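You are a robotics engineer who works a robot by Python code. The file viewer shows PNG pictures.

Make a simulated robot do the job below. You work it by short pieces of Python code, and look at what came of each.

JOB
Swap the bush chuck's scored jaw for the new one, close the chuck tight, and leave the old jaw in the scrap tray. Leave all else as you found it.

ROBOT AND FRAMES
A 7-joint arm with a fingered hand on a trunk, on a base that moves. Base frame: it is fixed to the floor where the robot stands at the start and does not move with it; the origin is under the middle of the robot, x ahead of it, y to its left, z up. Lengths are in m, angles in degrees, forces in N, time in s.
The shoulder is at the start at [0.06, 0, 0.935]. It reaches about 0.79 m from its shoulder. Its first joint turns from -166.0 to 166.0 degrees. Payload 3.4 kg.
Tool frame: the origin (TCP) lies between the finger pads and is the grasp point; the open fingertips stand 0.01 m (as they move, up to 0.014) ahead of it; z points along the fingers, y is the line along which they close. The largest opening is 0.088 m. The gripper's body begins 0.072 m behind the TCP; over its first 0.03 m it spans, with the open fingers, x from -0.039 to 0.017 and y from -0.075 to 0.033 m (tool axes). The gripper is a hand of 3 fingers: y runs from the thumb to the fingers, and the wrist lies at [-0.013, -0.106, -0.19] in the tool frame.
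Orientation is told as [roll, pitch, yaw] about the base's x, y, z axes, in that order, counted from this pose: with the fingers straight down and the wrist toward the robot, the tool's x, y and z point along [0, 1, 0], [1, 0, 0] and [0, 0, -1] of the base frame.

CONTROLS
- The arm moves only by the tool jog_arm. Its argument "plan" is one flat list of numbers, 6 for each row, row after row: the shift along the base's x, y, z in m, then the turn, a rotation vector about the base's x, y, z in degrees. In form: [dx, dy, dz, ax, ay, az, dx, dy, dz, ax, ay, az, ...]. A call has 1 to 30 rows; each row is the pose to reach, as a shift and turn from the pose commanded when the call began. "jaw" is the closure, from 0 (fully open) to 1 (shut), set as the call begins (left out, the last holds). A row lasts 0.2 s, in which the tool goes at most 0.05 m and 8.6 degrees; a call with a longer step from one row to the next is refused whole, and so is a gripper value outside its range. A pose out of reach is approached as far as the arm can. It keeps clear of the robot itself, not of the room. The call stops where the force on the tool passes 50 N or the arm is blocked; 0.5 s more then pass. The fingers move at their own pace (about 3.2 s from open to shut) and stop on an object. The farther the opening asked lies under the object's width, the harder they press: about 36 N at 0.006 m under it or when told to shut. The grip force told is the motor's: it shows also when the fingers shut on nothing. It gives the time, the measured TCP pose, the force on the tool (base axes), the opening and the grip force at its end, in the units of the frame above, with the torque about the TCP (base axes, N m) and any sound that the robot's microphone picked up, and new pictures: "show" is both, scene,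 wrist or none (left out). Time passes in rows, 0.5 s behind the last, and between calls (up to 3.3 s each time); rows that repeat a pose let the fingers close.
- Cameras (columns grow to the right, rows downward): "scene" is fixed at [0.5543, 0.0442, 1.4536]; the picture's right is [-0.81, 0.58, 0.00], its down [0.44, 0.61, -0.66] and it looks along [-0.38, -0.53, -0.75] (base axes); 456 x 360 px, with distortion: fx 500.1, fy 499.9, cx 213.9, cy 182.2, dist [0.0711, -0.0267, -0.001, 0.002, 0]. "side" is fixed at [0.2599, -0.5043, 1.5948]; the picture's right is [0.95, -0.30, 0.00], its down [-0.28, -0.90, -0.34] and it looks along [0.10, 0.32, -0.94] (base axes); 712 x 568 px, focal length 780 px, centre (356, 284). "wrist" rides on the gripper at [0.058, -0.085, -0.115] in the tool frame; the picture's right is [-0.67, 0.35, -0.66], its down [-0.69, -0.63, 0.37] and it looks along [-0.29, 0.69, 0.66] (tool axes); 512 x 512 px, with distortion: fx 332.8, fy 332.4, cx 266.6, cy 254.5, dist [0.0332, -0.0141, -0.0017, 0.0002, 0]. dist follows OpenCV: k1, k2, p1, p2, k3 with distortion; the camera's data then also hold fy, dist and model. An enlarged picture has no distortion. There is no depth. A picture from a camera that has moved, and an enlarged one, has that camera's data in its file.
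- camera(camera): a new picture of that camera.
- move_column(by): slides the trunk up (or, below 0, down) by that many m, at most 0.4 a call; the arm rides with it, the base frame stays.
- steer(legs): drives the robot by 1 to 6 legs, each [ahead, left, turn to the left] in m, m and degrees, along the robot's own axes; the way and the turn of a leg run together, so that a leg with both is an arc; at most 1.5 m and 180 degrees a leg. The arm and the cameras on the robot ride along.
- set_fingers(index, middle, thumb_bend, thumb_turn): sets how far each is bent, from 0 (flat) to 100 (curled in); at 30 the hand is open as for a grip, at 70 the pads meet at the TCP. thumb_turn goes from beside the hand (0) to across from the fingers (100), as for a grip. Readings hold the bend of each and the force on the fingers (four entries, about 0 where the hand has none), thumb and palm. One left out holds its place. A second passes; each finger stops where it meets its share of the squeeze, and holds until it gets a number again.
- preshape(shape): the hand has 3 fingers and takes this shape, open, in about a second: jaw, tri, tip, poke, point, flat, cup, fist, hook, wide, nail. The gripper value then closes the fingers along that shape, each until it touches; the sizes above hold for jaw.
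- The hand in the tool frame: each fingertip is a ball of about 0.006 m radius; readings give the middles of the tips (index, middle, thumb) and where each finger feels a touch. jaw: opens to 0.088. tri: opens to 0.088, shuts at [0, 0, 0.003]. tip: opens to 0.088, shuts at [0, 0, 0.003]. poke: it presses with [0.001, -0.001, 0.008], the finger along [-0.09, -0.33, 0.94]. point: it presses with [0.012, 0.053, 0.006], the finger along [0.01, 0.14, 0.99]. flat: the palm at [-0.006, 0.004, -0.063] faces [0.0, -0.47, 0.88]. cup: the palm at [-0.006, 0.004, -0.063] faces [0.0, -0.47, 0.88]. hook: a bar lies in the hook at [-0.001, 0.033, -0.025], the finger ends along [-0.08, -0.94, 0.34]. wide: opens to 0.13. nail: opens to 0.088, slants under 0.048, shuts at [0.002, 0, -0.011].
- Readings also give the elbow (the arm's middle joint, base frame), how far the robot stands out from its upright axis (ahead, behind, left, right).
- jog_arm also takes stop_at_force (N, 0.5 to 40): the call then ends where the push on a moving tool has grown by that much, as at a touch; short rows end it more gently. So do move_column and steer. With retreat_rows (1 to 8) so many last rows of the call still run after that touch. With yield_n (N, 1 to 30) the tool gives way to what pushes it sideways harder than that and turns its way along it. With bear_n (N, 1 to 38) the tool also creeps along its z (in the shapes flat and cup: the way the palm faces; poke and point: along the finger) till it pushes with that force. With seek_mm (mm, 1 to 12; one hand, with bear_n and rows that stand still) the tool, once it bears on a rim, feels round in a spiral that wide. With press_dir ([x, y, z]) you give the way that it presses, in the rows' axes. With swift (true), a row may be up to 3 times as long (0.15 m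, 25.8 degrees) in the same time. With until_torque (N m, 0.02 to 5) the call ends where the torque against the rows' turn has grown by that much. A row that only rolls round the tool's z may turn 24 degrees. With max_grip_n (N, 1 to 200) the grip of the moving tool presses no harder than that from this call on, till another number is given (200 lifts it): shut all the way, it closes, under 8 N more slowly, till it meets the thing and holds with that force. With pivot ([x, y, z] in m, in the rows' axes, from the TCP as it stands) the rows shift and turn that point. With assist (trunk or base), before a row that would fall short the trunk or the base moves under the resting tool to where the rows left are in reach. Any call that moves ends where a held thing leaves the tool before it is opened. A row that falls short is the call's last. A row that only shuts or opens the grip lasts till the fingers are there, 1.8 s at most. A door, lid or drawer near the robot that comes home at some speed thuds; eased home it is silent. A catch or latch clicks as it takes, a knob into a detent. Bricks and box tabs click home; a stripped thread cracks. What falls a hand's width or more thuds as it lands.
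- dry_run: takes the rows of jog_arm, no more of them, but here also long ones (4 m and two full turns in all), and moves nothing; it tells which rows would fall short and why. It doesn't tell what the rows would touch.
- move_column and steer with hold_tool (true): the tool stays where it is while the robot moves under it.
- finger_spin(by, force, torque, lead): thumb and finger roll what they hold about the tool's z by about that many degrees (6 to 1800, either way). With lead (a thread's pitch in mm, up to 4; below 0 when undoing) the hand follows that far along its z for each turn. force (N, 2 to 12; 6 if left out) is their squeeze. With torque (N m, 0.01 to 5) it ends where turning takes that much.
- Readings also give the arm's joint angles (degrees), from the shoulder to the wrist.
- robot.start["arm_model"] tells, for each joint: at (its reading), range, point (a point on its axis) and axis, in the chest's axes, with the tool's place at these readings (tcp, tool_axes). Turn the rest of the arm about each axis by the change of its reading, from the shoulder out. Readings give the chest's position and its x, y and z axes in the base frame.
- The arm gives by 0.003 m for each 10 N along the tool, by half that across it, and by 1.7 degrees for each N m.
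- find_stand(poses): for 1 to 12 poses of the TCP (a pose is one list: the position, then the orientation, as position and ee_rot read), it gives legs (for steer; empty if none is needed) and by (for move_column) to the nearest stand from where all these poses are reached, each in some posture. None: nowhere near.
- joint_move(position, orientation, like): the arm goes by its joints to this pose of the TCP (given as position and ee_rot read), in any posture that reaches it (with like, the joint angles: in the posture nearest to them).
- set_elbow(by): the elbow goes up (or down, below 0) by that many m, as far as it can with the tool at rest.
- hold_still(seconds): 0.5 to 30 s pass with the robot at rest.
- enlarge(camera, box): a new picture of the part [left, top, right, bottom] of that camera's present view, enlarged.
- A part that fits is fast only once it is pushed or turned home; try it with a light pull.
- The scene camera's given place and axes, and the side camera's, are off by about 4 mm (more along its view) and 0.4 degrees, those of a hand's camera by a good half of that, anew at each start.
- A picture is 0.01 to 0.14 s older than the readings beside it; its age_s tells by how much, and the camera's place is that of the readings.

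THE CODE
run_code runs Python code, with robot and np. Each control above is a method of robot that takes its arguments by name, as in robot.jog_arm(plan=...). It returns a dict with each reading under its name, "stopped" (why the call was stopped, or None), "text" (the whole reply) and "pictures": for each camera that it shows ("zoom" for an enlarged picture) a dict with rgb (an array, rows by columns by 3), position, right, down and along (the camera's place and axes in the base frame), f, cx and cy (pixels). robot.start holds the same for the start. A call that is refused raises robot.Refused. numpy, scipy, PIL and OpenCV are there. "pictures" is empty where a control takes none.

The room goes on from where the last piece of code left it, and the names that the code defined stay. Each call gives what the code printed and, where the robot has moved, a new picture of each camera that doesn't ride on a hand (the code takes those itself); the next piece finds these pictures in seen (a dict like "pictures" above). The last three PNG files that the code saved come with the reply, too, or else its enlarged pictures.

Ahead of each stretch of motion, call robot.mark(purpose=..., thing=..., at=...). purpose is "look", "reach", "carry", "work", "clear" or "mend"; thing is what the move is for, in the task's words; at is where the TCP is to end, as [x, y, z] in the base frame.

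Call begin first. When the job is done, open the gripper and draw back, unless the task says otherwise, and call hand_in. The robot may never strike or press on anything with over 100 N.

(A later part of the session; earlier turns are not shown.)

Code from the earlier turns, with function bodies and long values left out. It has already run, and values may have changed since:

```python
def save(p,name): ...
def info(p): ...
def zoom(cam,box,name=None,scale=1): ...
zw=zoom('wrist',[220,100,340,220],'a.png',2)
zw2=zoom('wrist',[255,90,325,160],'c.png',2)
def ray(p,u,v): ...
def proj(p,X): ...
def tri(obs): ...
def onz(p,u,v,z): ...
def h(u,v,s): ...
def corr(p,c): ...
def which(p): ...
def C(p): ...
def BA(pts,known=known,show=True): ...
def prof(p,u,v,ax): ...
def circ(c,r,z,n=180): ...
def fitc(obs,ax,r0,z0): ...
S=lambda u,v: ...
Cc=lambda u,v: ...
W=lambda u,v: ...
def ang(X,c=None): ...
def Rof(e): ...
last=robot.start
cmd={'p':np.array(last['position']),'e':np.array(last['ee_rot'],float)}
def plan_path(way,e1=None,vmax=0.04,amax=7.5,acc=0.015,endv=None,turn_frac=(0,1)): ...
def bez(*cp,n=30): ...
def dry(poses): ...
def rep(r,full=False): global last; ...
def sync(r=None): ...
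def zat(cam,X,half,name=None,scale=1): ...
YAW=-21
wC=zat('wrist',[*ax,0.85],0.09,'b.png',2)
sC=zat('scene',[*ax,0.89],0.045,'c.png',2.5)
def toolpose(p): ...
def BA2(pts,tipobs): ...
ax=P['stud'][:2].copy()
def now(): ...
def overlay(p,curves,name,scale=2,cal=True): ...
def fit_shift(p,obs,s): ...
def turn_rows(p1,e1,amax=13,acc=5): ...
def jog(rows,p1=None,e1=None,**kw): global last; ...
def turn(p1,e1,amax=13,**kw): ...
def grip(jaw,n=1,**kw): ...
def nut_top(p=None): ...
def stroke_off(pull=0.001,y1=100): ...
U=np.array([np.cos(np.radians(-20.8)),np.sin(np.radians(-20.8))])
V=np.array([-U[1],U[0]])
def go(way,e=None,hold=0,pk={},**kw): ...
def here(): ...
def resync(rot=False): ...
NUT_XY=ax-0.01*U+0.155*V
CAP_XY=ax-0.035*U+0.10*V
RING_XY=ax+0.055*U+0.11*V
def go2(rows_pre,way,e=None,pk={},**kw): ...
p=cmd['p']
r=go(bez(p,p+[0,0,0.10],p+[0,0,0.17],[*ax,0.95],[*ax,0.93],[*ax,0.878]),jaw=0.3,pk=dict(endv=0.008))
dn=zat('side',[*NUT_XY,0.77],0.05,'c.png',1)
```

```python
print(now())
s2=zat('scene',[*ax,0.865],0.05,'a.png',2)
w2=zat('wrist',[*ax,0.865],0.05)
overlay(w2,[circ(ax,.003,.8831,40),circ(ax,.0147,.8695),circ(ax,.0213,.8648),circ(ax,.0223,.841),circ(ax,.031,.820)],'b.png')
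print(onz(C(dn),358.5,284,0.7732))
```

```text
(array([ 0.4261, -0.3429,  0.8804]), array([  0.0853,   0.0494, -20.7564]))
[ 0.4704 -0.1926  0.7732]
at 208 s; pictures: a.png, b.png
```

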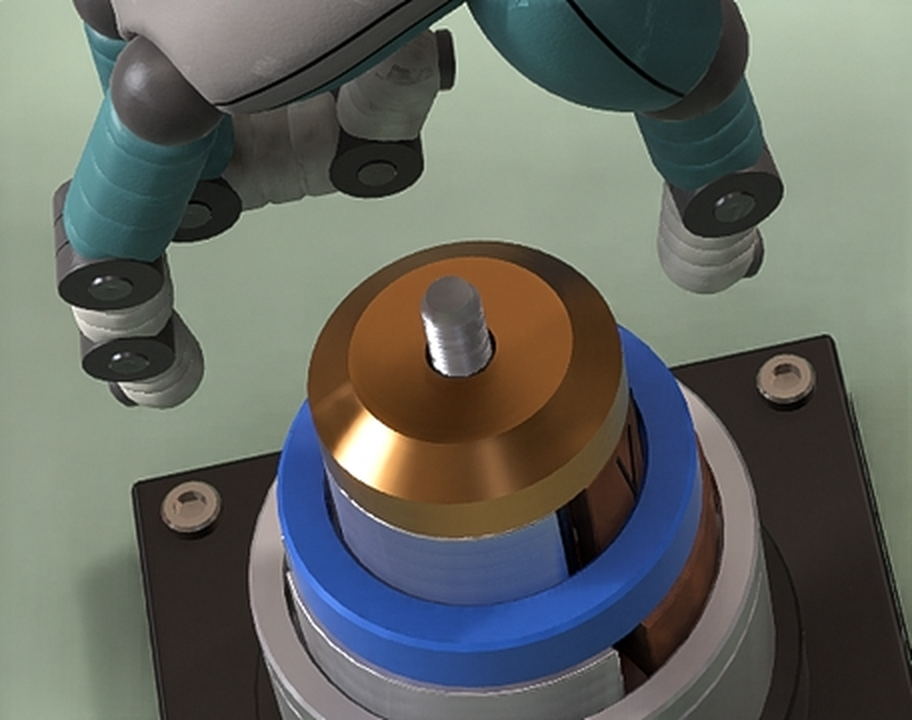

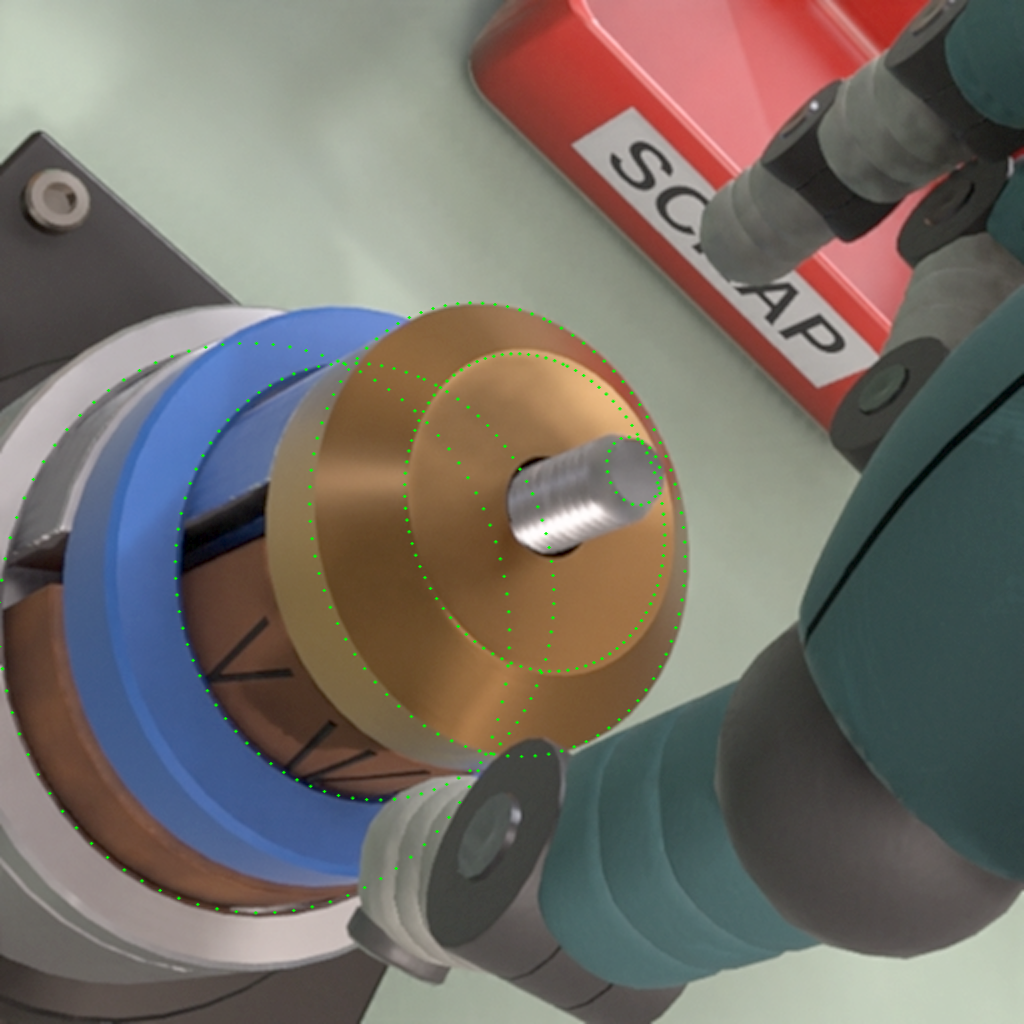

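```python
def blend(k=0.6):
    p,e=here(); cmd['p']=cmd['p']+k*(p-cmd['p'])
blend(0.6)
r=go([[*ax,0.8648]],pk=dict(acc=0.005),jaw=0.38)
print(now())
s2=zat('scene',[*ax,0.865],0.05,'a.png',2)
w2=zat('wrist',[*ax,0.865],0.05)
overlay(w2,[circ(ax,.003,.8831,40),circ(ax,.0147,.8695),circ(ax,.0213,.8648),circ(ax,.0223,.841),circ(ax,.031,.820)],'b.png')
```

```text
t: 209.1 | position: [0.4242, -0.3399, 0.8656] | ee_rot: [0.1, 0.1, -20.8] | contact_force: [-0.5, -0.7, -0.2] | wrist_torque: [-0.03, 0.01, -0.01] | grip_width: 0.0535 | finger_force: 0.1 | bend: [45.0, 93.0, 46.0, 100.0] | finger forces: [0.1, 0.0, 0.0, 0.0, 0.0, 0.1] | fingertips: [[0.0, 0.0331, 0.0037], [-0.0089, -0.0035, -0.0396], [-0.0001, -0.0326, 0.0028]] | joints allow a turn about the tool's z of: [10.0, -160.0]
(array([ 0.4248, -0.3385,  0.8669]), array([  0.0648,   0.0532, -20.8336]))
at 209 s; pictures: scene, side, a.png, b.png
```

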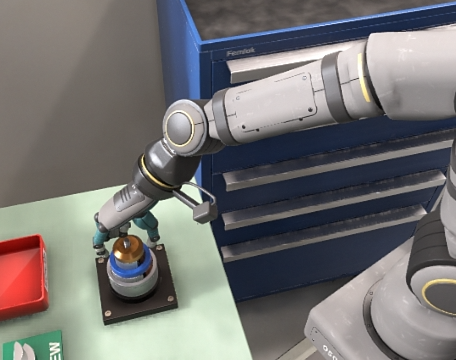

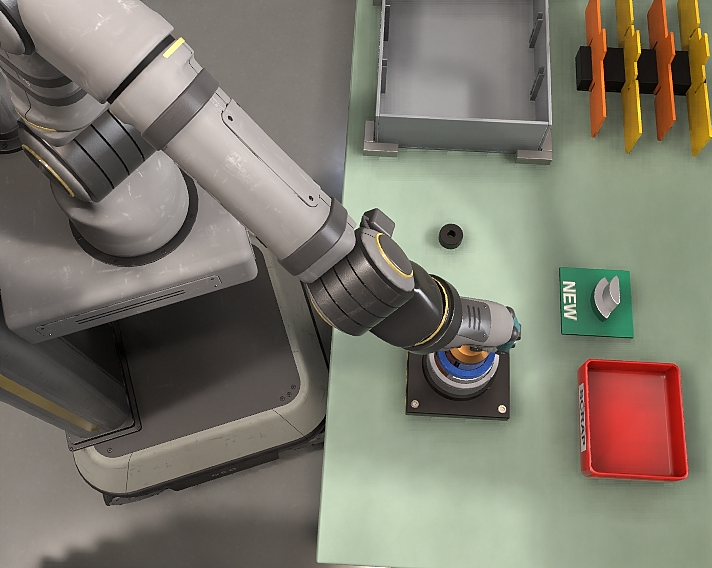

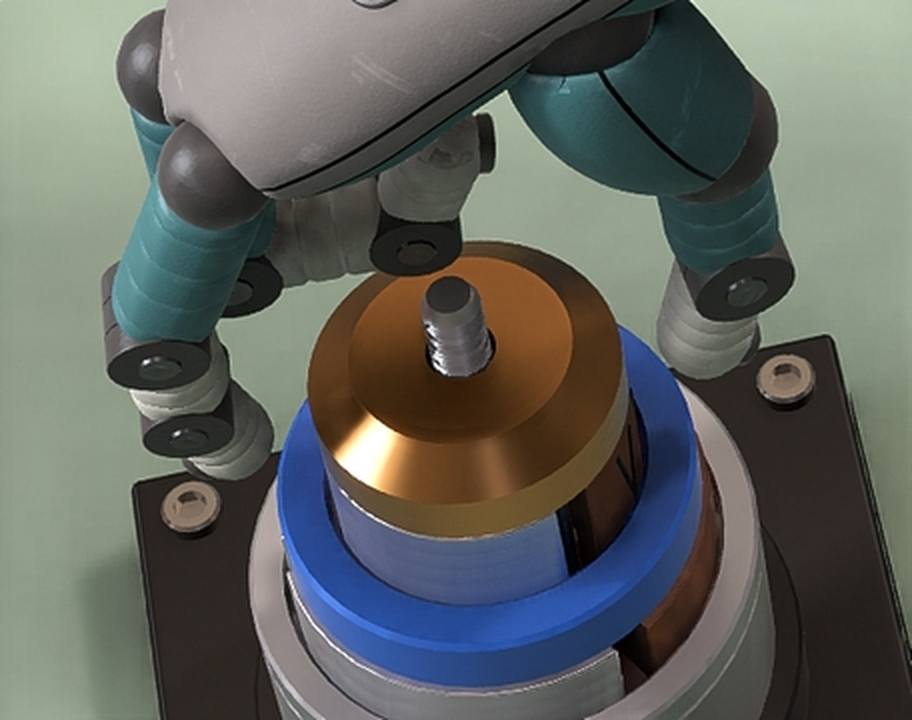

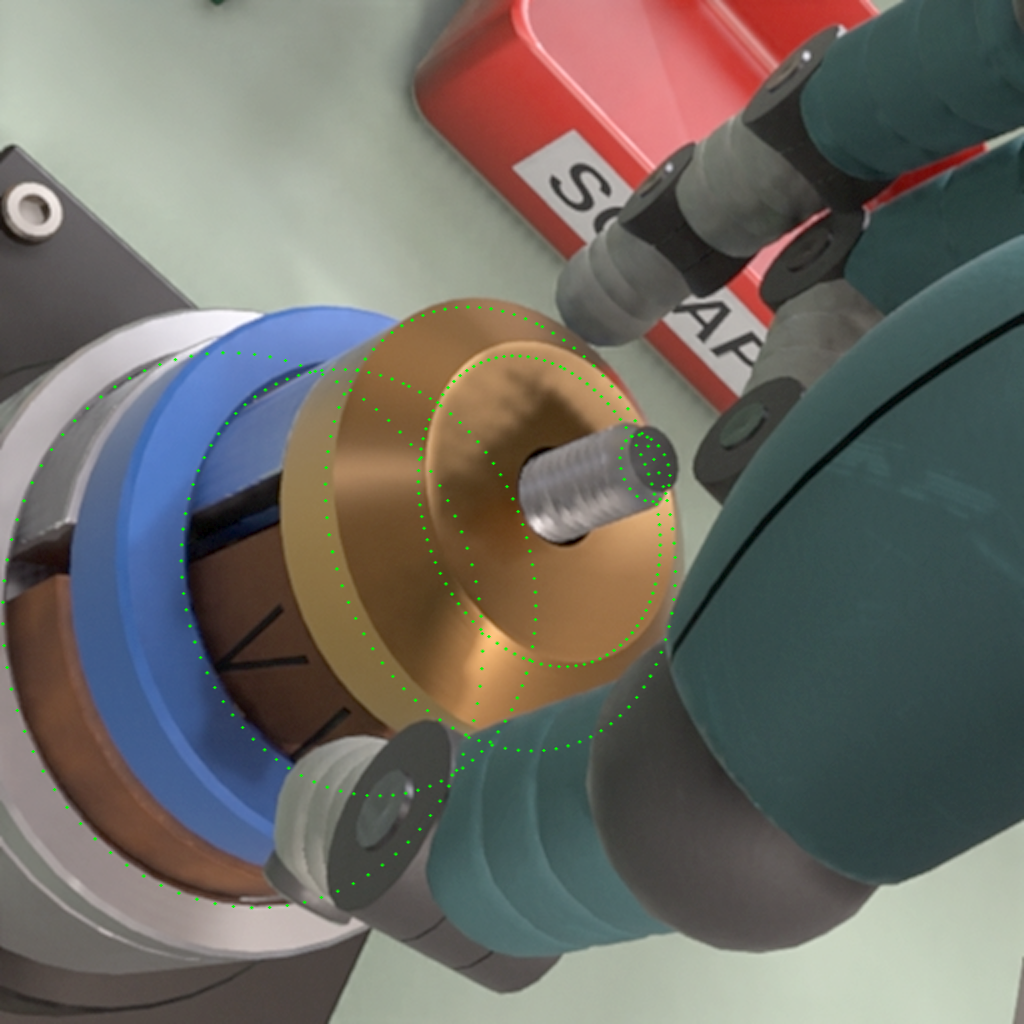

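```python
cmd['p']=np.array([0.4247,-0.3393,0.8658])
r=go([[*ax,0.8646]],hold=1,jaw=1.0,max_grip_n=12)
print(now())
robot.mark(purpose='carry',thing="the bush chuck's brass cap",at=[*map(float,CAP_XY),0.772])
r=go([[*ax,0.900]],pk=dict(vmax=0.005,acc=0.003),stop_at_force=8)
print(now())
s2=zat('scene',[*ax,0.875],0.05,'a.png',2)
w2=zat('wrist',[*ax,0.875],0.05,'b.png',2)
```

```text
t: 210.0 | position: [0.4251, -0.3404, 0.8647] | ee_rot: [0.1, 0.1, -20.8] | contact_force: [0.8, -0.7, 0.1] | wrist_torque: [0.02, -0.02, 0.0] | grip_width: 0.0394 | finger_force: 8.7 | bend: [52.0, 93.0, 51.0, 100.0] | finger forces: [1.8, 0.1, 0.0, 0.0, 1.4, 0.0] | fingertips: [[0.0003, 0.0251, 0.0038], [-0.0081, -0.0027, -0.0393], [0.0005, -0.0271, 0.0037]] | touch: [[0.001, 0.0206, 0.0036], -, [0.0002, -0.0216, 0.0023]] | joints allow a turn about the tool's z of: [10.0, -160.0]
(array([ 0.4258, -0.3391,  0.8642]), array([  0.136 ,   0.0595, -20.8083]))
t: 212.2 | position: [0.4262, -0.3387, 0.8977] | ee_rot: [0.1, 0.1, -20.8] | contact_force: [0.0, 0.5, -1.1] | wrist_torque: [-0.02, 0.03, 0.02] | grip_width: 0.035 | finger_force: 12.5 | bend: [54.0, 100.0, 54.0, 100.0] | finger forces: [11.1, 0.0, 0.1, 0.1, 11.5, 0.0] | fingertips: [[-0.0001, 0.0238, 0.0025], [-0.0086, -0.0017, -0.0493], [0.0004, -0.025, 0.0032]] | touch: [[0.0005, 0.0214, 0.0041], -, [0.0001, -0.022, 0.0027]] | joints allow a turn about the tool's z of: [20.0, -130.0]
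(array([ 0.4267, -0.3385,  0.8973]), array([  0.1218,   0.05  , -20.6684]))
at 212 s; pictures: scene, side, a.png, b.png
```

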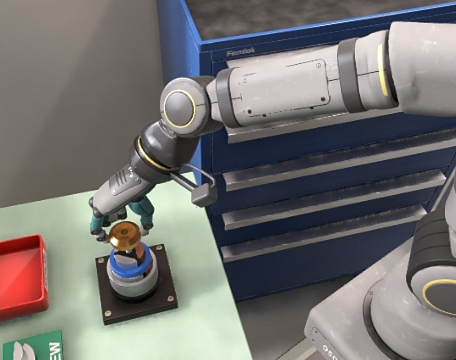

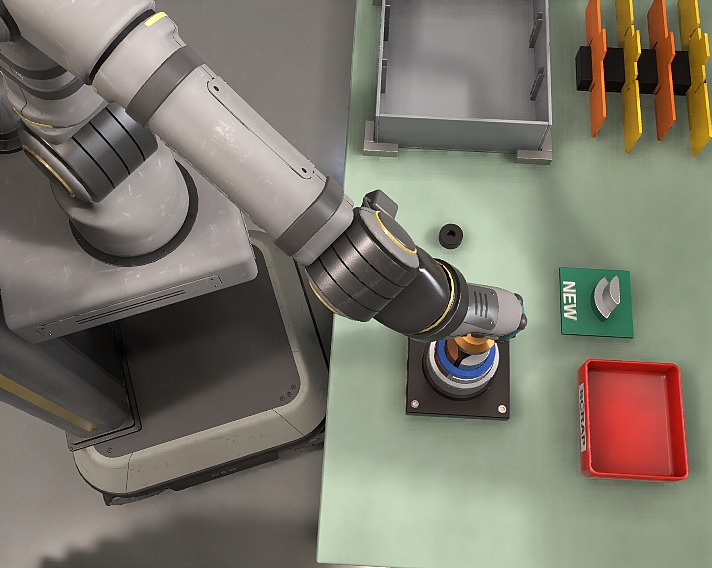

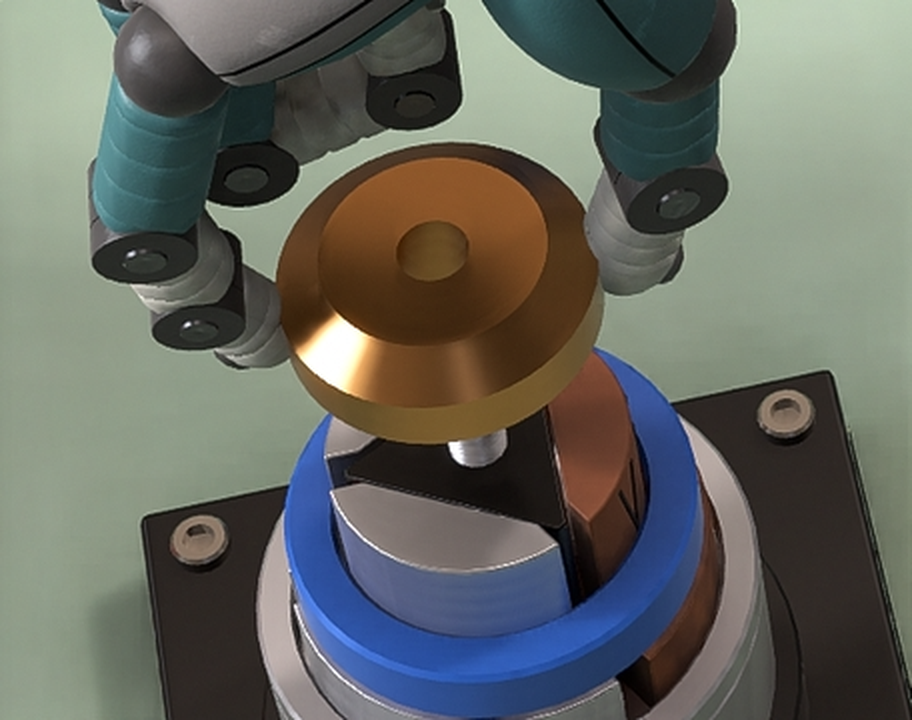

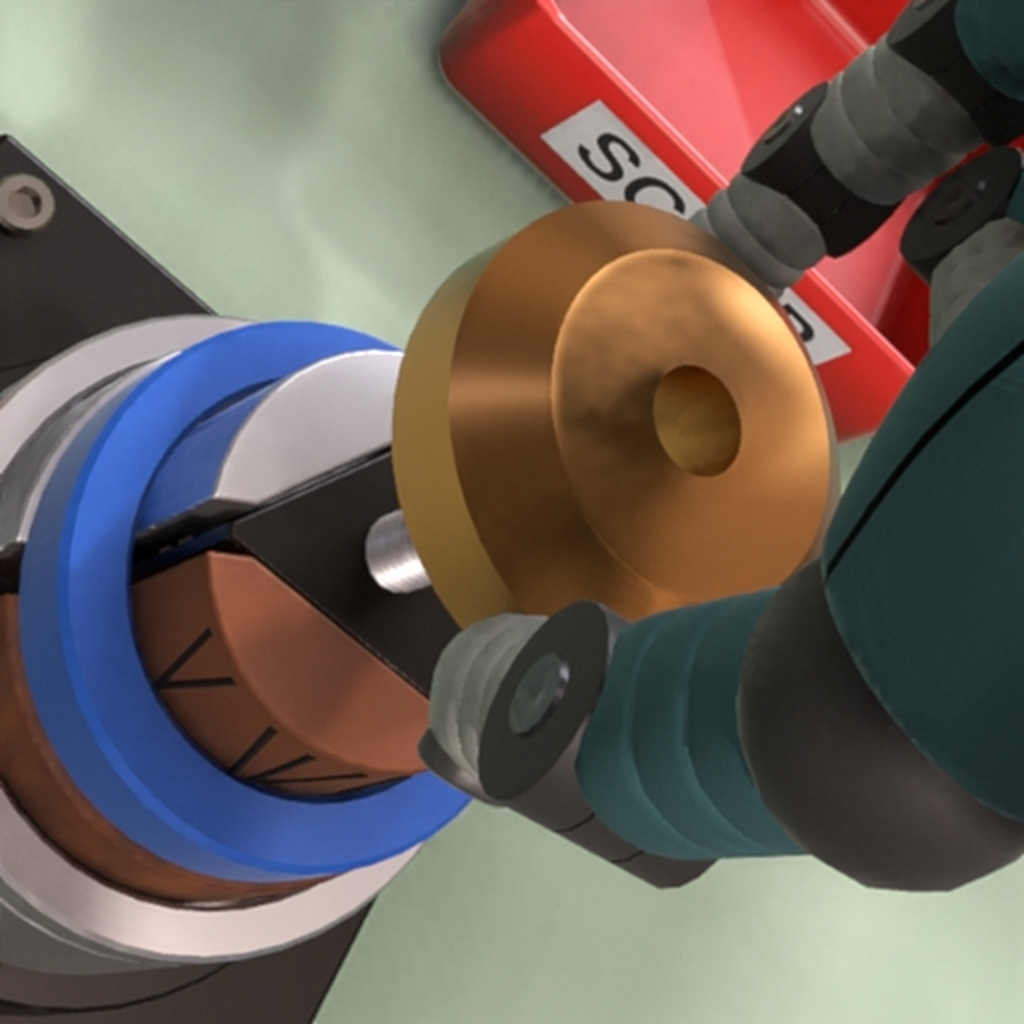

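```python
NUT_XY=np.array([0.4706,-0.1922]); CAP_XY=NUT_XY.copy()
robot.mark(purpose='carry',thing="the bush chuck's brass cap",at=[*map(float,CAP_XY),0.781])
p=cmd['p']
r=go(bez(p,p+[0,0.005,0.025],[*CAP_XY,0.93],[*CAP_XY,0.87],[*CAP_XY,0.788]),pk=dict(vmax=0.035,acc=0.012,endv=0.006))
print(now())
w2=zat('wrist',[*CAP_XY,0.78],0.05,'a.png',1.5)
s3=zat('scene',[*ax,0.85],0.04,'b.png',2.5)
d3=zat('side',[*ax,0.85],0.04,'c.png',1.5)
```

```text
t: 214.8 | position: [0.4718, -0.1915, 0.7877] | ee_rot: [0.0, 0.2, -20.9] | contact_force: [0.3, 0.9, -1.7] | wrist_torque: [0.01, 0.02, 0.0] | grip_width: 0.035 | finger_force: 12.3 | bend: [54.0, 100.0, 54.0, 100.0] | finger forces: [11.0, 0.1, 0.0, 0.1, 11.5, 0.1] | fingertips: [[-0.0005, 0.0227, 0.0032], [-0.0086, -0.0017, -0.0493], [0.0004, -0.025, 0.0032]] | touch: [[0.0005, 0.0209, 0.0025], -, [0.0004, -0.0227, 0.0034]] | joints allow a turn about the tool's z of: [0.0, 0.0]
(array([ 0.4713, -0.1921,  0.788 ]), array([  0.0397,   0.0642, -20.8984]))
at 215 s; pictures: scene, side, a.png, b.png, c.png
```

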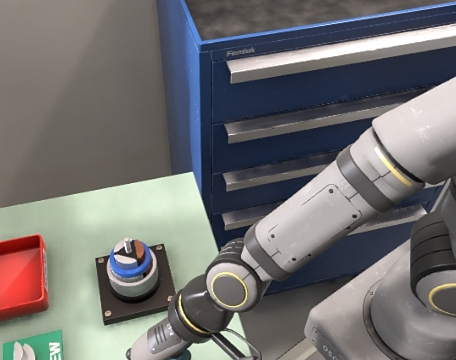

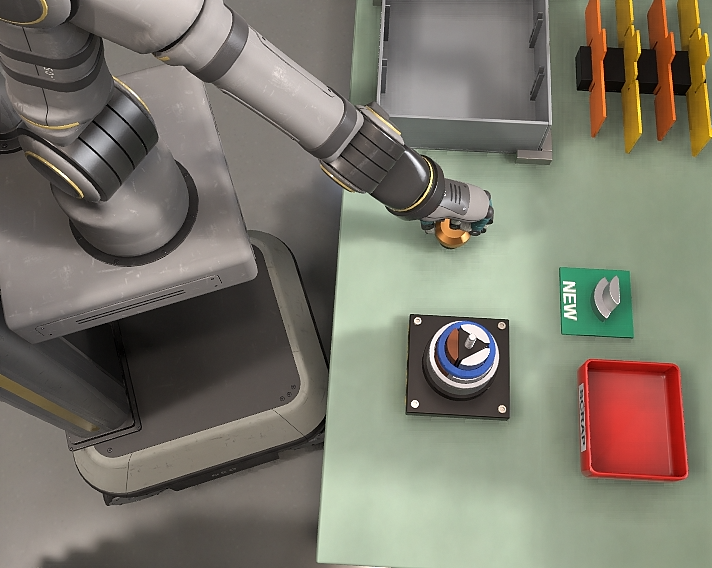

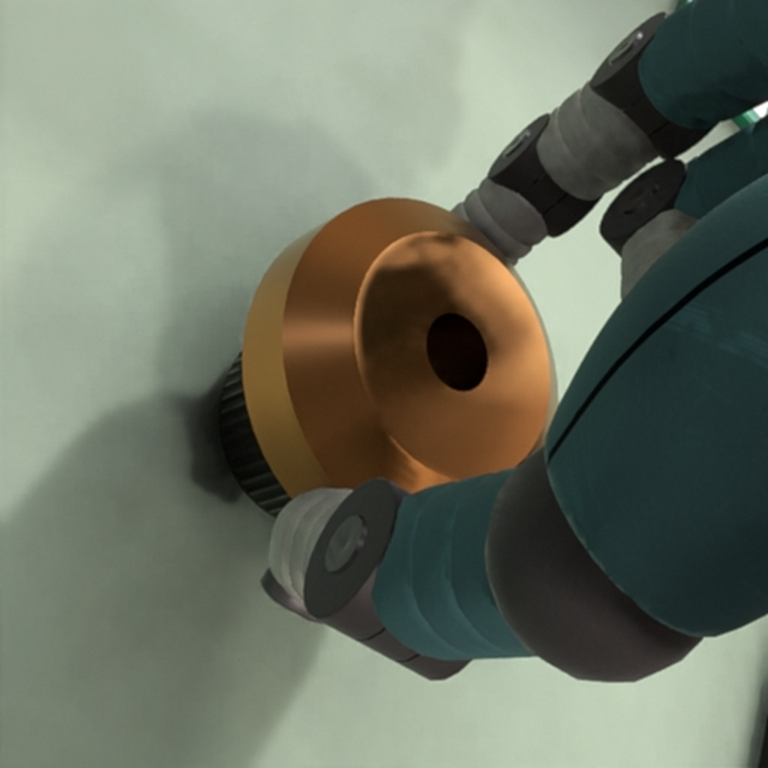

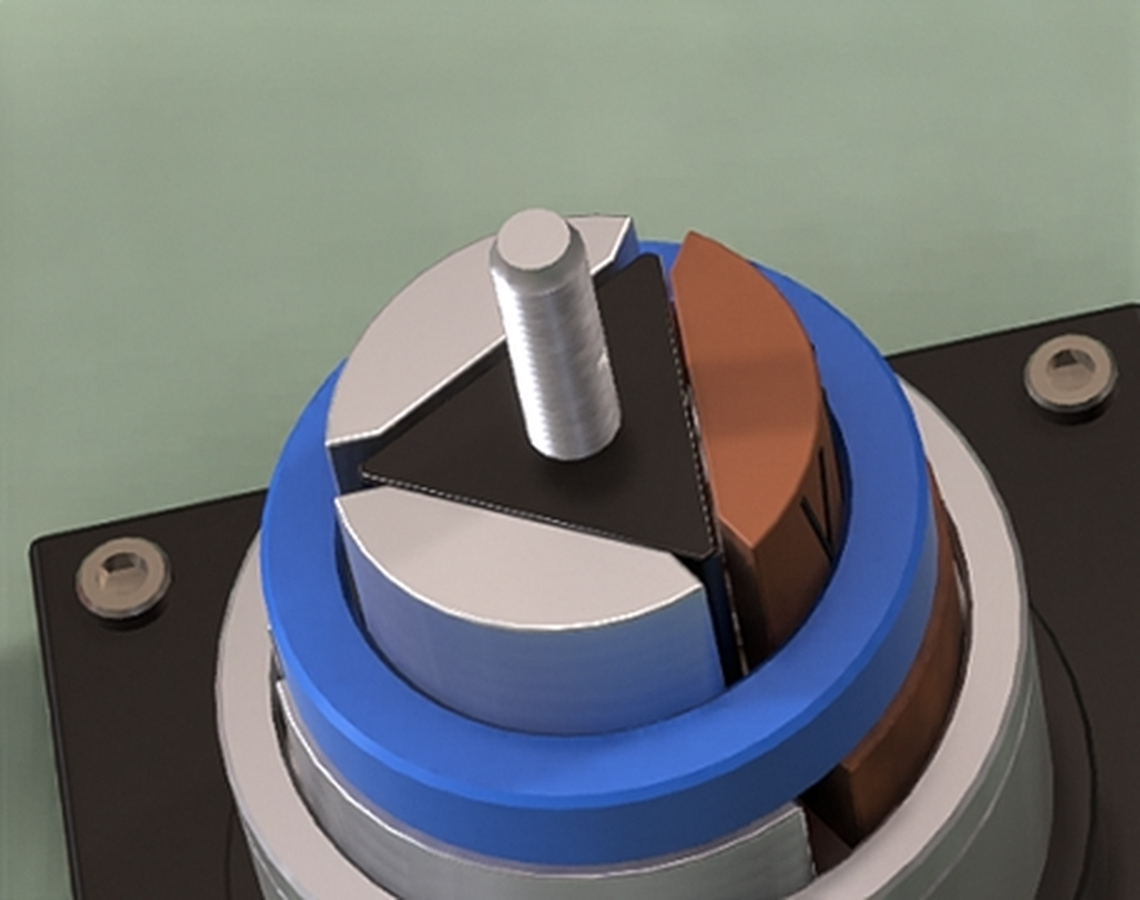

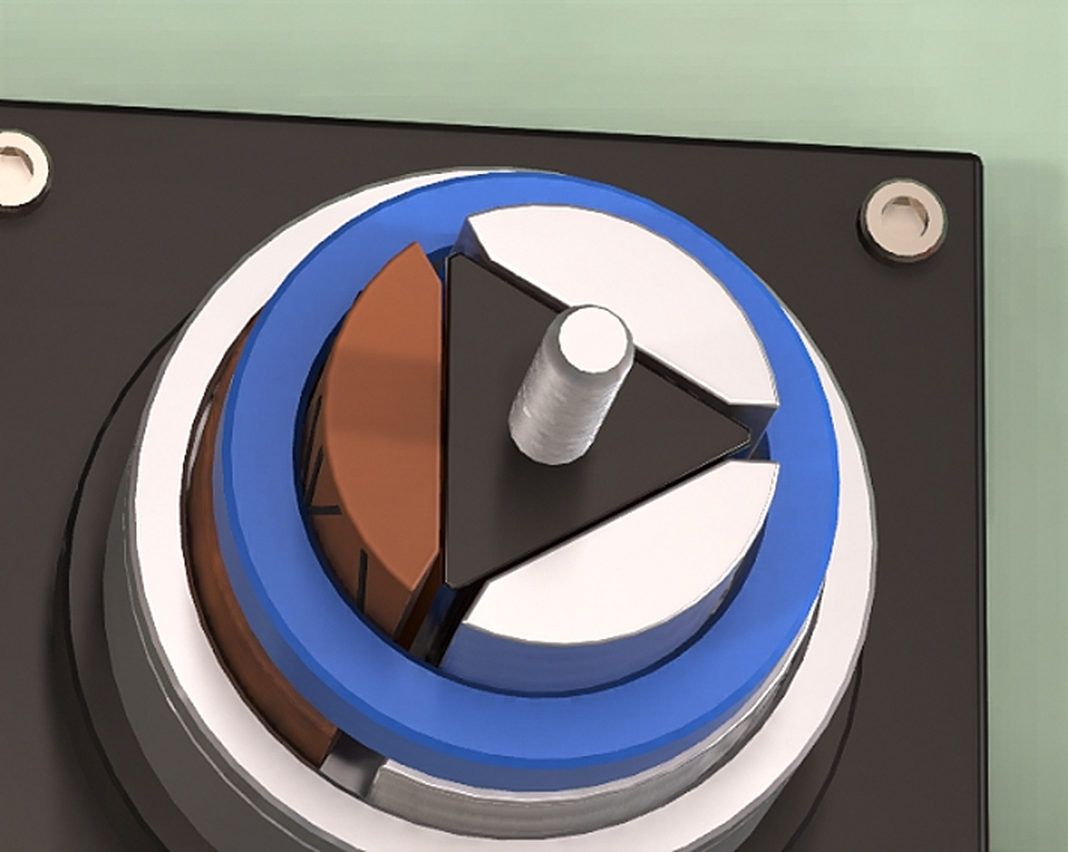

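```python
r=go([[*CAP_XY,0.778]],pk=dict(vmax=0.002),stop_at_force=2.5)
capz=here()[0]; print(capz)
if r['stopped']:
    robot.mark(purpose='clear',thing="the bush chuck's brass cap",at=[*map(float,CAP_XY),0.781])
    r=grip(0.36); rep(r)
w2=zat('wrist',[*CAP_XY,0.78],0.05,'a.png',1.5)
tp,te=toolpose(wC); Rt=Rof(te)
def onplane(p,u,v,X0,n):
    o,d=ray(p,u,v); return o+d*((X0-o)@n)/(d@n)
for n,(u,v),x in [('mPIP',(205,243),-.002),('mDIP',(455,200),-.002),('iPIP',(106,355),.009),('iDIP',(168,458),.007),('tIP',(897,266),.008)]:
    print(n,Rt.T@(onplane(C(sC),*h(u,v,2.5),tp+Rt[:,0]*x,Rt[:,0])-tp))
def uv(X): d=X[:2]-ax; return np.round([d@U*1000,d@V*1000,X[2]*1000],1)
for n,a,b in [('old oL',(417,241),(752,545)),('old oR',(412,590),(692,231)),('old iL',(441,281),(720,516)),('old iR',(439,549),(671,272)),('nbL o',(469,219),(701,587)),('nbR o',(463,624),(630,217)),('nbL far',(777,405),(337,498)),('nbR far',(779,463),(328,444)),('core L',(454,254),(712,554)),('core R',(452,586),(650,254)),('core F',(750,436),(363,470)),('stud',(593,339),(534,238))]:
    X,res=tri([(C(d3),*h(*a,1.5)),(C(s3),*h(*b,2.5))]); print(n,uv(X),res)
```

```text
t: 216.5 | position: [0.4714, -0.1924, 0.7816] | ee_rot: [0.1, 0.2, -20.8] | contact_force: [0.4, -0.2, -0.9] | wrist_torque: [0.03, -0.05, 0.01] | grip_width: 0.0352 | finger_force: 11.8 | bend: [54.0, 100.0, 54.0, 100.0] | finger forces: [11.3, 0.0, 0.0, 0.1, 11.7, 0.0] | fingertips: [[0.0008, 0.0238, 0.0034], [-0.0086, -0.0017, -0.0493], [0.0004, -0.025, 0.0032]] | touch: [[0.0012, 0.0212, 0.003], -, [0.0003, -0.0222, 0.0028]] | joints allow a turn about the tool's z of: [0.0, 0.0] | stopped in row 6: the force on the tool changed by as much as was asked; the commanded pose now lies on the row's line, as far along as the tool got
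[ 0.4714 -0.1922  0.7817]
t: 217.9 | position: [0.4711, -0.1921, 0.7815] | ee_rot: [0.0, 0.2, -20.8] | contact_force: [0.4, 0.5, 0.0] | mean force: [0.15, 0.03, -0.28] | wrist_torque: [0.0, 0.02, 0.01] | grip_width: 0.0582 | finger_force: 0.1 | bend: [44.0, 94.0, 43.0, 100.0] | finger forces: [0.0, 0.1, 0.0, 0.0, 0.0, 0.0] | fingertips: [[-0.0002, 0.0342, 0.0033], [-0.0083, -0.0019, -0.0402], [0.0001, -0.0351, 0.0034]] | joints allow a turn about the tool's z of: [0.0, 0.0]
mPIP [-0.002   0.0262 -0.0265]
mDIP [-0.002   0.0034 -0.0255]
iPIP [ 0.009   0.036  -0.0273]
iDIP [ 0.007   0.0338 -0.0074]
tIP [ 0.008  -0.035  -0.0154]
old oL [-12.8  16.5 855.6] [0.1 0.1]
old oR [-12.8 -16.7 855.3] [0.2 0.2]
old iL [-10.5  12.9 855.4] [0.2 0.2]
old iR [-10.4 -12.8 855.6] [0.1 0.1]
nbL o [ -7.9  19.2 855. ] [0.1 0.1]
nbR o [ -7.9 -19.6 855.2] [0. 0.]
nbL far [ 20.6   2.8 855.3] [0.1 0.1]
nbR far [ 20.7  -2.8 855.4] [0.1 0.1]
core L [ -9.3  15.8 854.5] [0.2 0.2]
core R [ -8.9 -15.9 854.4] [0.1 0.1]
core F [ 18.2  -0.1 854.4] [0.1 0.1]
stud [ -0.1  -0.  882.7] [0.1 0.1]
at 218 s; pictures: scene, side, a.png
```

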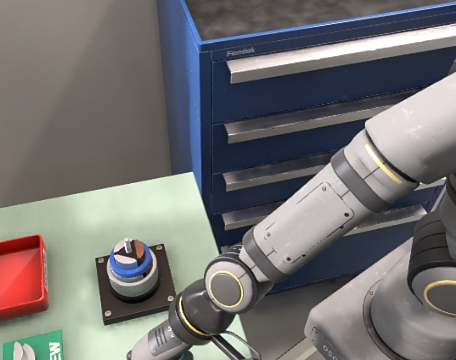

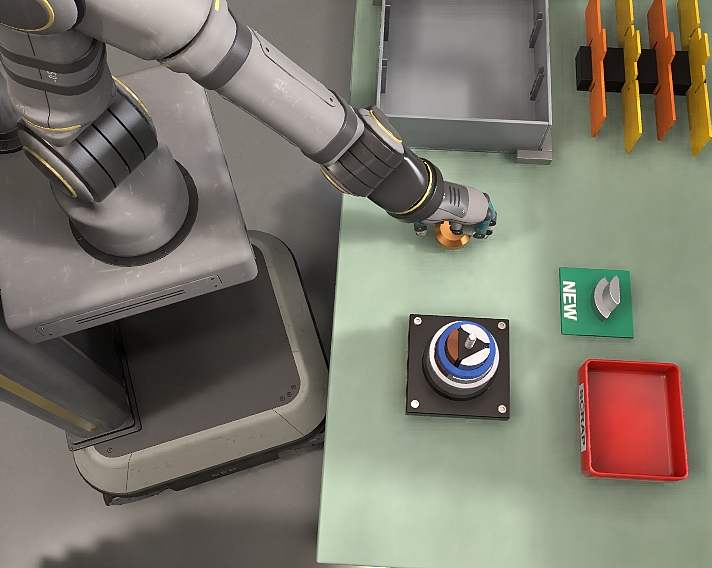

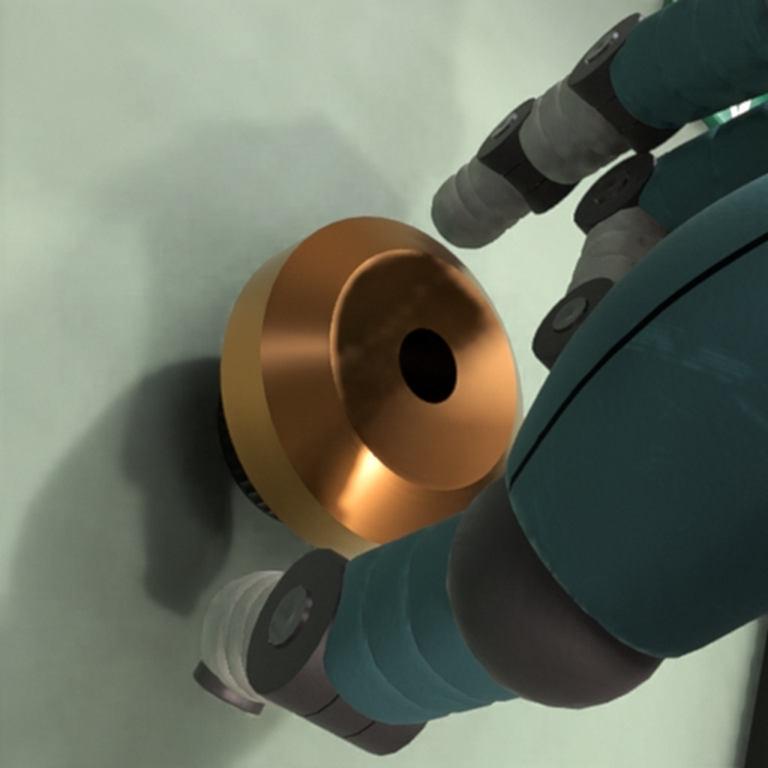

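```python
robot.mark(purpose='reach',thing="the bush chuck's blue ring",at=[*map(float,ax),0.841])
p=cmd['p']
r=go(bez(p,p+[0,0,0.10],p+[0,0,0.15],[*ax,0.93],[*ax,0.902]),pk=dict(vmax=0.035,endv=0.007))
r=robot.preshape(shape='tri'); rep(r)
print(here()); blend(0.6)
r=go([[*ax,0.852]],pk=dict(acc=0.008,endv=0.005),jaw=0.15)
print(now())
s2=zat('scene',[*ax,0.85],0.055,'a.png',2)
w2=zat('wrist',[*ax,0.845],0.055)
overlay(w2,[circ(ax,.003,.8831,40),circ(ax,.0223,.841),circ(ax,.031,.820)],'b.png')
dn=zat('side',[*NUT_XY,0.78],0.05,'c.png',1)
```

```text
t: 220.5 | position: [0.4266, -0.3387, 0.9007] | ee_rot: [0.2, 0.1, -20.8] | contact_force: [1.0, 0.5, -0.2] | wrist_torque: [-0.03, 0.01, -0.02] | grip_width: 0.0582 | finger_force: 0.1 | bend: [44.0, 93.0, 43.0, 100.0] | finger forces: [0.0, 0.0, 0.0, 0.0, 0.1, 0.0] | fingertips: [[-0.0002, 0.0342, 0.0033], [-0.0082, -0.0026, -0.0405], [0.0001, -0.0351, 0.0034]] | joints allow a turn about the tool's z of: [20.0, -130.0]
t: 221.4 | position: [0.4267, -0.3385, 0.9008] | ee_rot: [0.1, 0.1, -20.8] | contact_force: [-0.1, 0.9, -0.4] | wrist_torque: [-0.01, 0.03, 0.02] | grip_width: 0.081 | finger_force: 0.0 | bend: [31.0, 34.0, 33.0, 98.0] | finger forces: [0.0, 0.1, 0.1, 0.0, 0.0, 0.0] | fingertips: [[0.0071, 0.048, 0.0032], [-0.0082, 0.0459, 0.0035], [0.0, -0.0495, 0.0008]]
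(array([ 0.4257, -0.338 ,  0.9009]), array([  0.1084,   0.0194, -20.8414]))
t: 223.5 | position: [0.4249, -0.3397, 0.8519] | ee_rot: [0.1, 0.1, -20.8] | contact_force: [0.2, -0.5, -0.4] | wrist_torque: [-0.01, 0.0, -0.01] | grip_width: 0.0738 | finger_force: 0.0 | bend: [36.0, 36.0, 36.0, 98.0] | finger forces: [0.1, 0.0, 0.1, 0.1, 0.0, 0.1] | fingertips: [[0.007, 0.0431, 0.0026], [-0.0066, 0.0436, 0.0028], [-0.0001, -0.0434, 0.0029]] | joints allow a turn about the tool's z of: [10.0, -170.0]
(array([ 0.4239, -0.3388,  0.8521]), array([  0.1089,  -0.0044, -20.8268]))
at 224 s; pictures: scene, side, a.png, b.png, c.png
```

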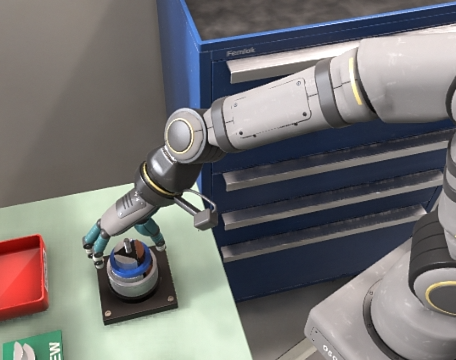

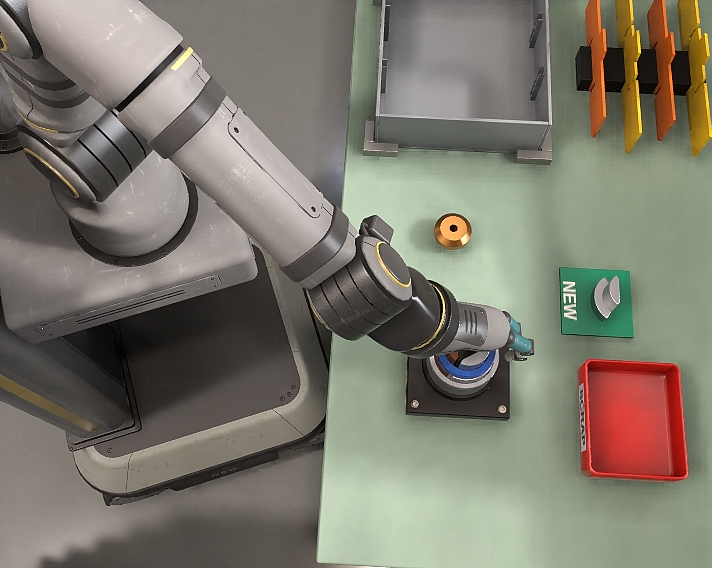

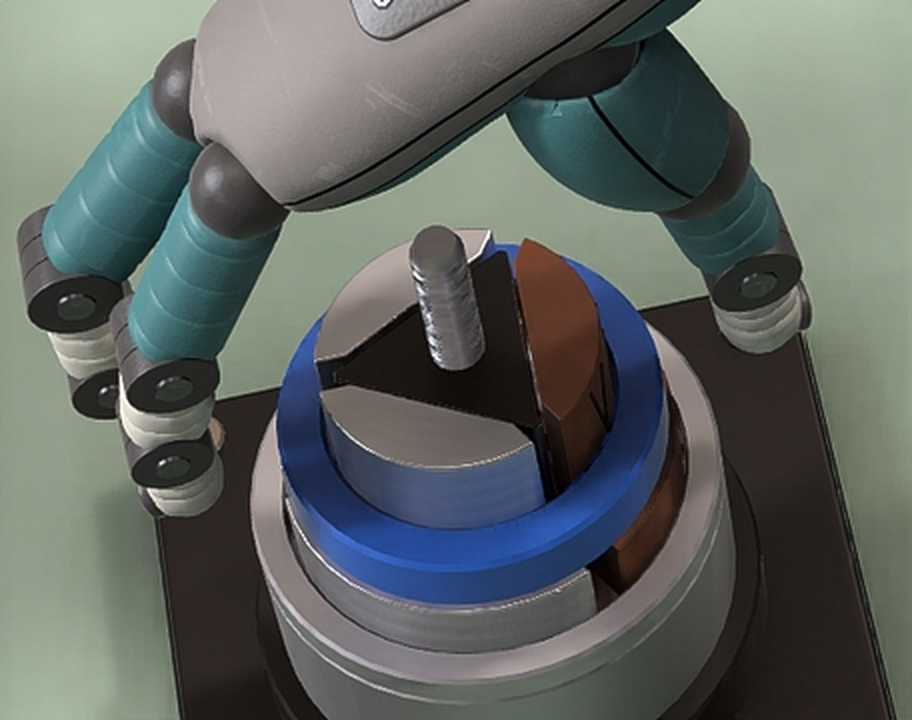

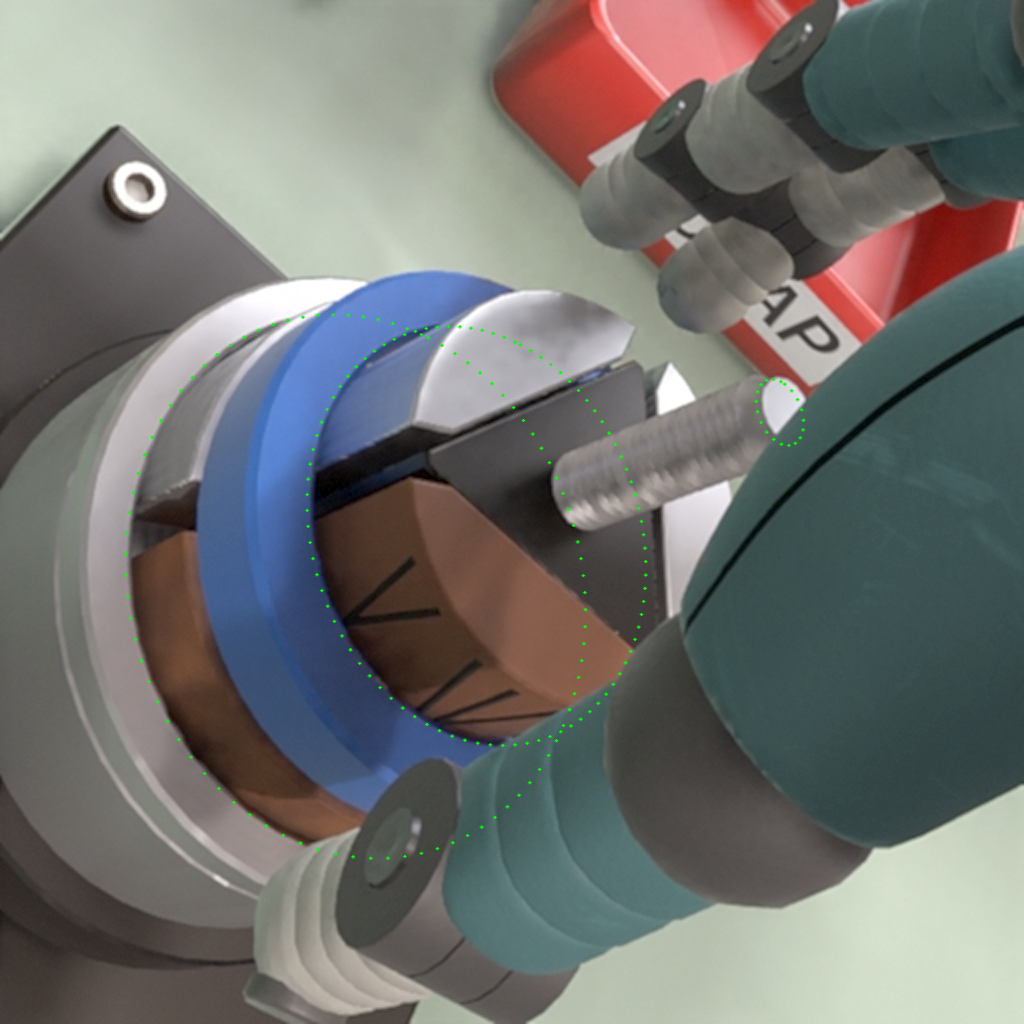

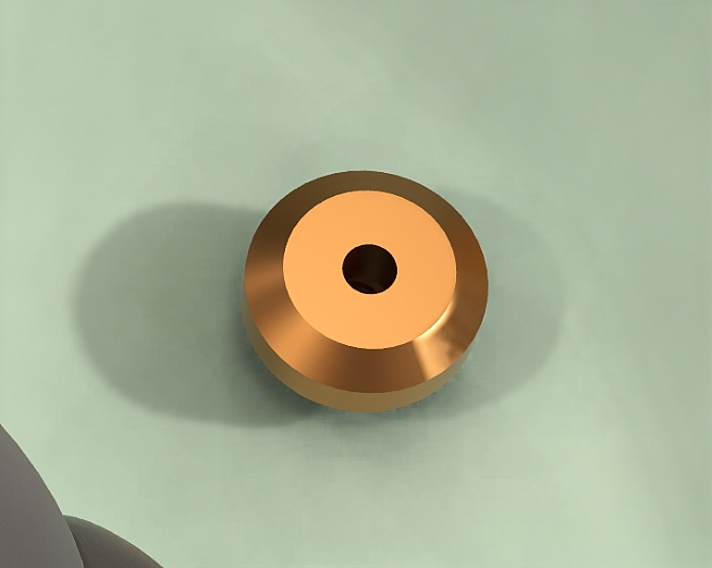

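```python
S=lambda u,v:(d3,*h(u,v,1.5)); Cc=lambda u,v:(s3,*h(u,v,2.5))
rt=fitc([S(222,440),S(530,171),S(839,455),S(535,764),Cc(261,560),Cc(580,809),Cc(925,520),Cc(660,241)],ax,.03,.84); print('ring outer top',rt)
rb=fitc([S(520,790),S(390,760),Cc(580,864),Cc(790,803),Cc(300,700)],ax,.03,.83); print('ring bottom',rb)
print('cup top',fitc([S(135,500),S(500,169),S(876,540),S(510,838),S(181,500)][:4],ax,.035,.82))
print('foot corner',uv(tri([(C(s3),*h(851,768,2.5)),(C(zw2),*h(383,686,2))])[0]),uv(tri([(C(d3),*h(336,737,1.5)),(C(zw),*h(668,567,2))])[0]))
overlay(s3,[circ(ax,.0295,.8392),circ(ax,.0295,.8302),circ(ax,.0211,.8554),circ(ax,.030,.8296)],'a.png',2.5)
```

```text
ring outer top (array([0.0289, 0.8399]), array([-0. ,  0. ,  0.2, -0.3, -0.1,  0.2, -0.1,  0.1]))
ring bottom (array([0.0286, 0.8294]), array([ 0.1,  0.3, -0.2,  0.1, -0.2]))
cup top (array([0.0341, 0.8266]), array([ 1.8, -0.9,  0.6, -1.5]))
foot corner [-17.4  25.  830.9] [-16.7 -23.9 830.6]
at 224 s; pictures: a.png
```

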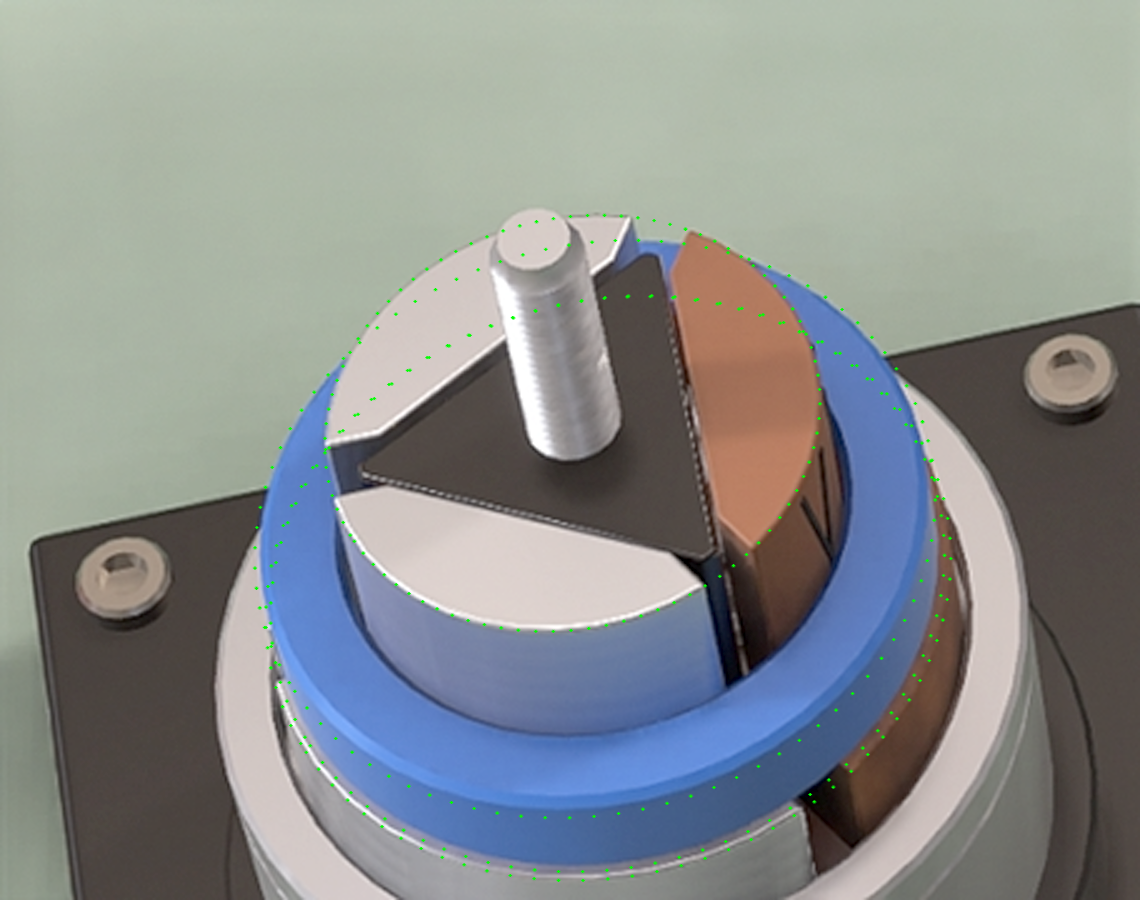

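```python
cmd['p']=np.array([0.4248,-0.3395,0.852])
r=go([[*ax,0.840]],pk=dict(acc=0.005),jaw=0.22)
r=grip(1.0,max_grip_n=10); rep(r); print(now())
robot.mark(purpose='carry',thing="the bush chuck's blue ring",at=[*map(float,RING_XY),0.770])
r=go([[*ax,0.872]],pk=dict(vmax=0.005,acc=0.003),stop_at_force=6)
print(now())
s2=zat('scene',[*ax,0.85],0.055,'a.png',2)
w2=zat('wrist',[*ax,0.855],0.055,'b.png',2)
```

```text
t: 224.7 | position: [0.4267, -0.342, 0.839] | ee_rot: [0.1, 0.1, -20.8] | contact_force: [0.5, 0.5, 0.1] | wrist_torque: [0.03, 0.03, 0.01] | grip_width: 0.0669 | finger_force: 0.0 | bend: [39.0, 39.0, 40.0, 99.0] | finger forces: [0.0, 0.1, 0.0, 0.0, 0.0, 0.0] | fingertips: [[0.0066, 0.0404, 0.0027], [-0.0075, 0.0402, 0.0027], [0.0003, -0.0404, 0.0022]] | joints allow a turn about the tool's z of: [10.0, -170.0]
t: 226.0 | position: [0.4265, -0.342, 0.8391] | ee_rot: [0.1, 0.1, -20.8] | contact_force: [-0.2, 0.0, 0.0] | mean force: [0.02, -0.03, -0.02] | wrist_torque: [-0.02, -0.01, -0.01] | grip_width: 0.0522 | finger_force: 10.0 | bend: [46.0, 47.0, 46.0, 99.0] | finger forces: [4.9, 3.8, 0.0, 0.0, 8.8, 0.0] | fingertips: [[0.0068, 0.0319, 0.0031], [-0.0066, 0.0307, 0.0027], [0.0002, -0.0329, 0.0023]] | touch: [[0.0066, 0.0279, 0.0031], [-0.0063, 0.028, 0.003], [-0.0001, -0.029, 0.0024]] | joints allow a turn about the tool's z of: [10.0, -170.0]
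(array([ 0.4251, -0.3407,  0.8371]), array([ -0.0132,   0.0258, -20.7548]))
t: 228.0 | position: [0.4263, -0.342, 0.8721] | ee_rot: [0.1, 0.1, -20.8] | contact_force: [-0.2, 0.8, -1.2] | wrist_torque: [0.03, 0.02, -0.01] | grip_width: 0.0518 | finger_force: 10.0 | bend: [46.0, 47.0, 46.0, 99.0] | finger forces: [4.8, 4.1, 0.0, 0.0, 9.0, 0.1] | fingertips: [[0.0068, 0.0319, 0.0031], [-0.0066, 0.0307, 0.0027], [0.0002, -0.0329, 0.0023]] | touch: [[0.0064, 0.0282, 0.0031], [-0.0059, 0.0265, 0.0028], [0.0002, -0.0288, 0.0029]] | joints allow a turn about the tool's z of: [10.0, -150.0]
(array([ 0.4246, -0.3416,  0.8716]), array([  0.0419,  -0.0274, -20.887 ]))
at 228 s; pictures: scene, side, a.png, b.png
```

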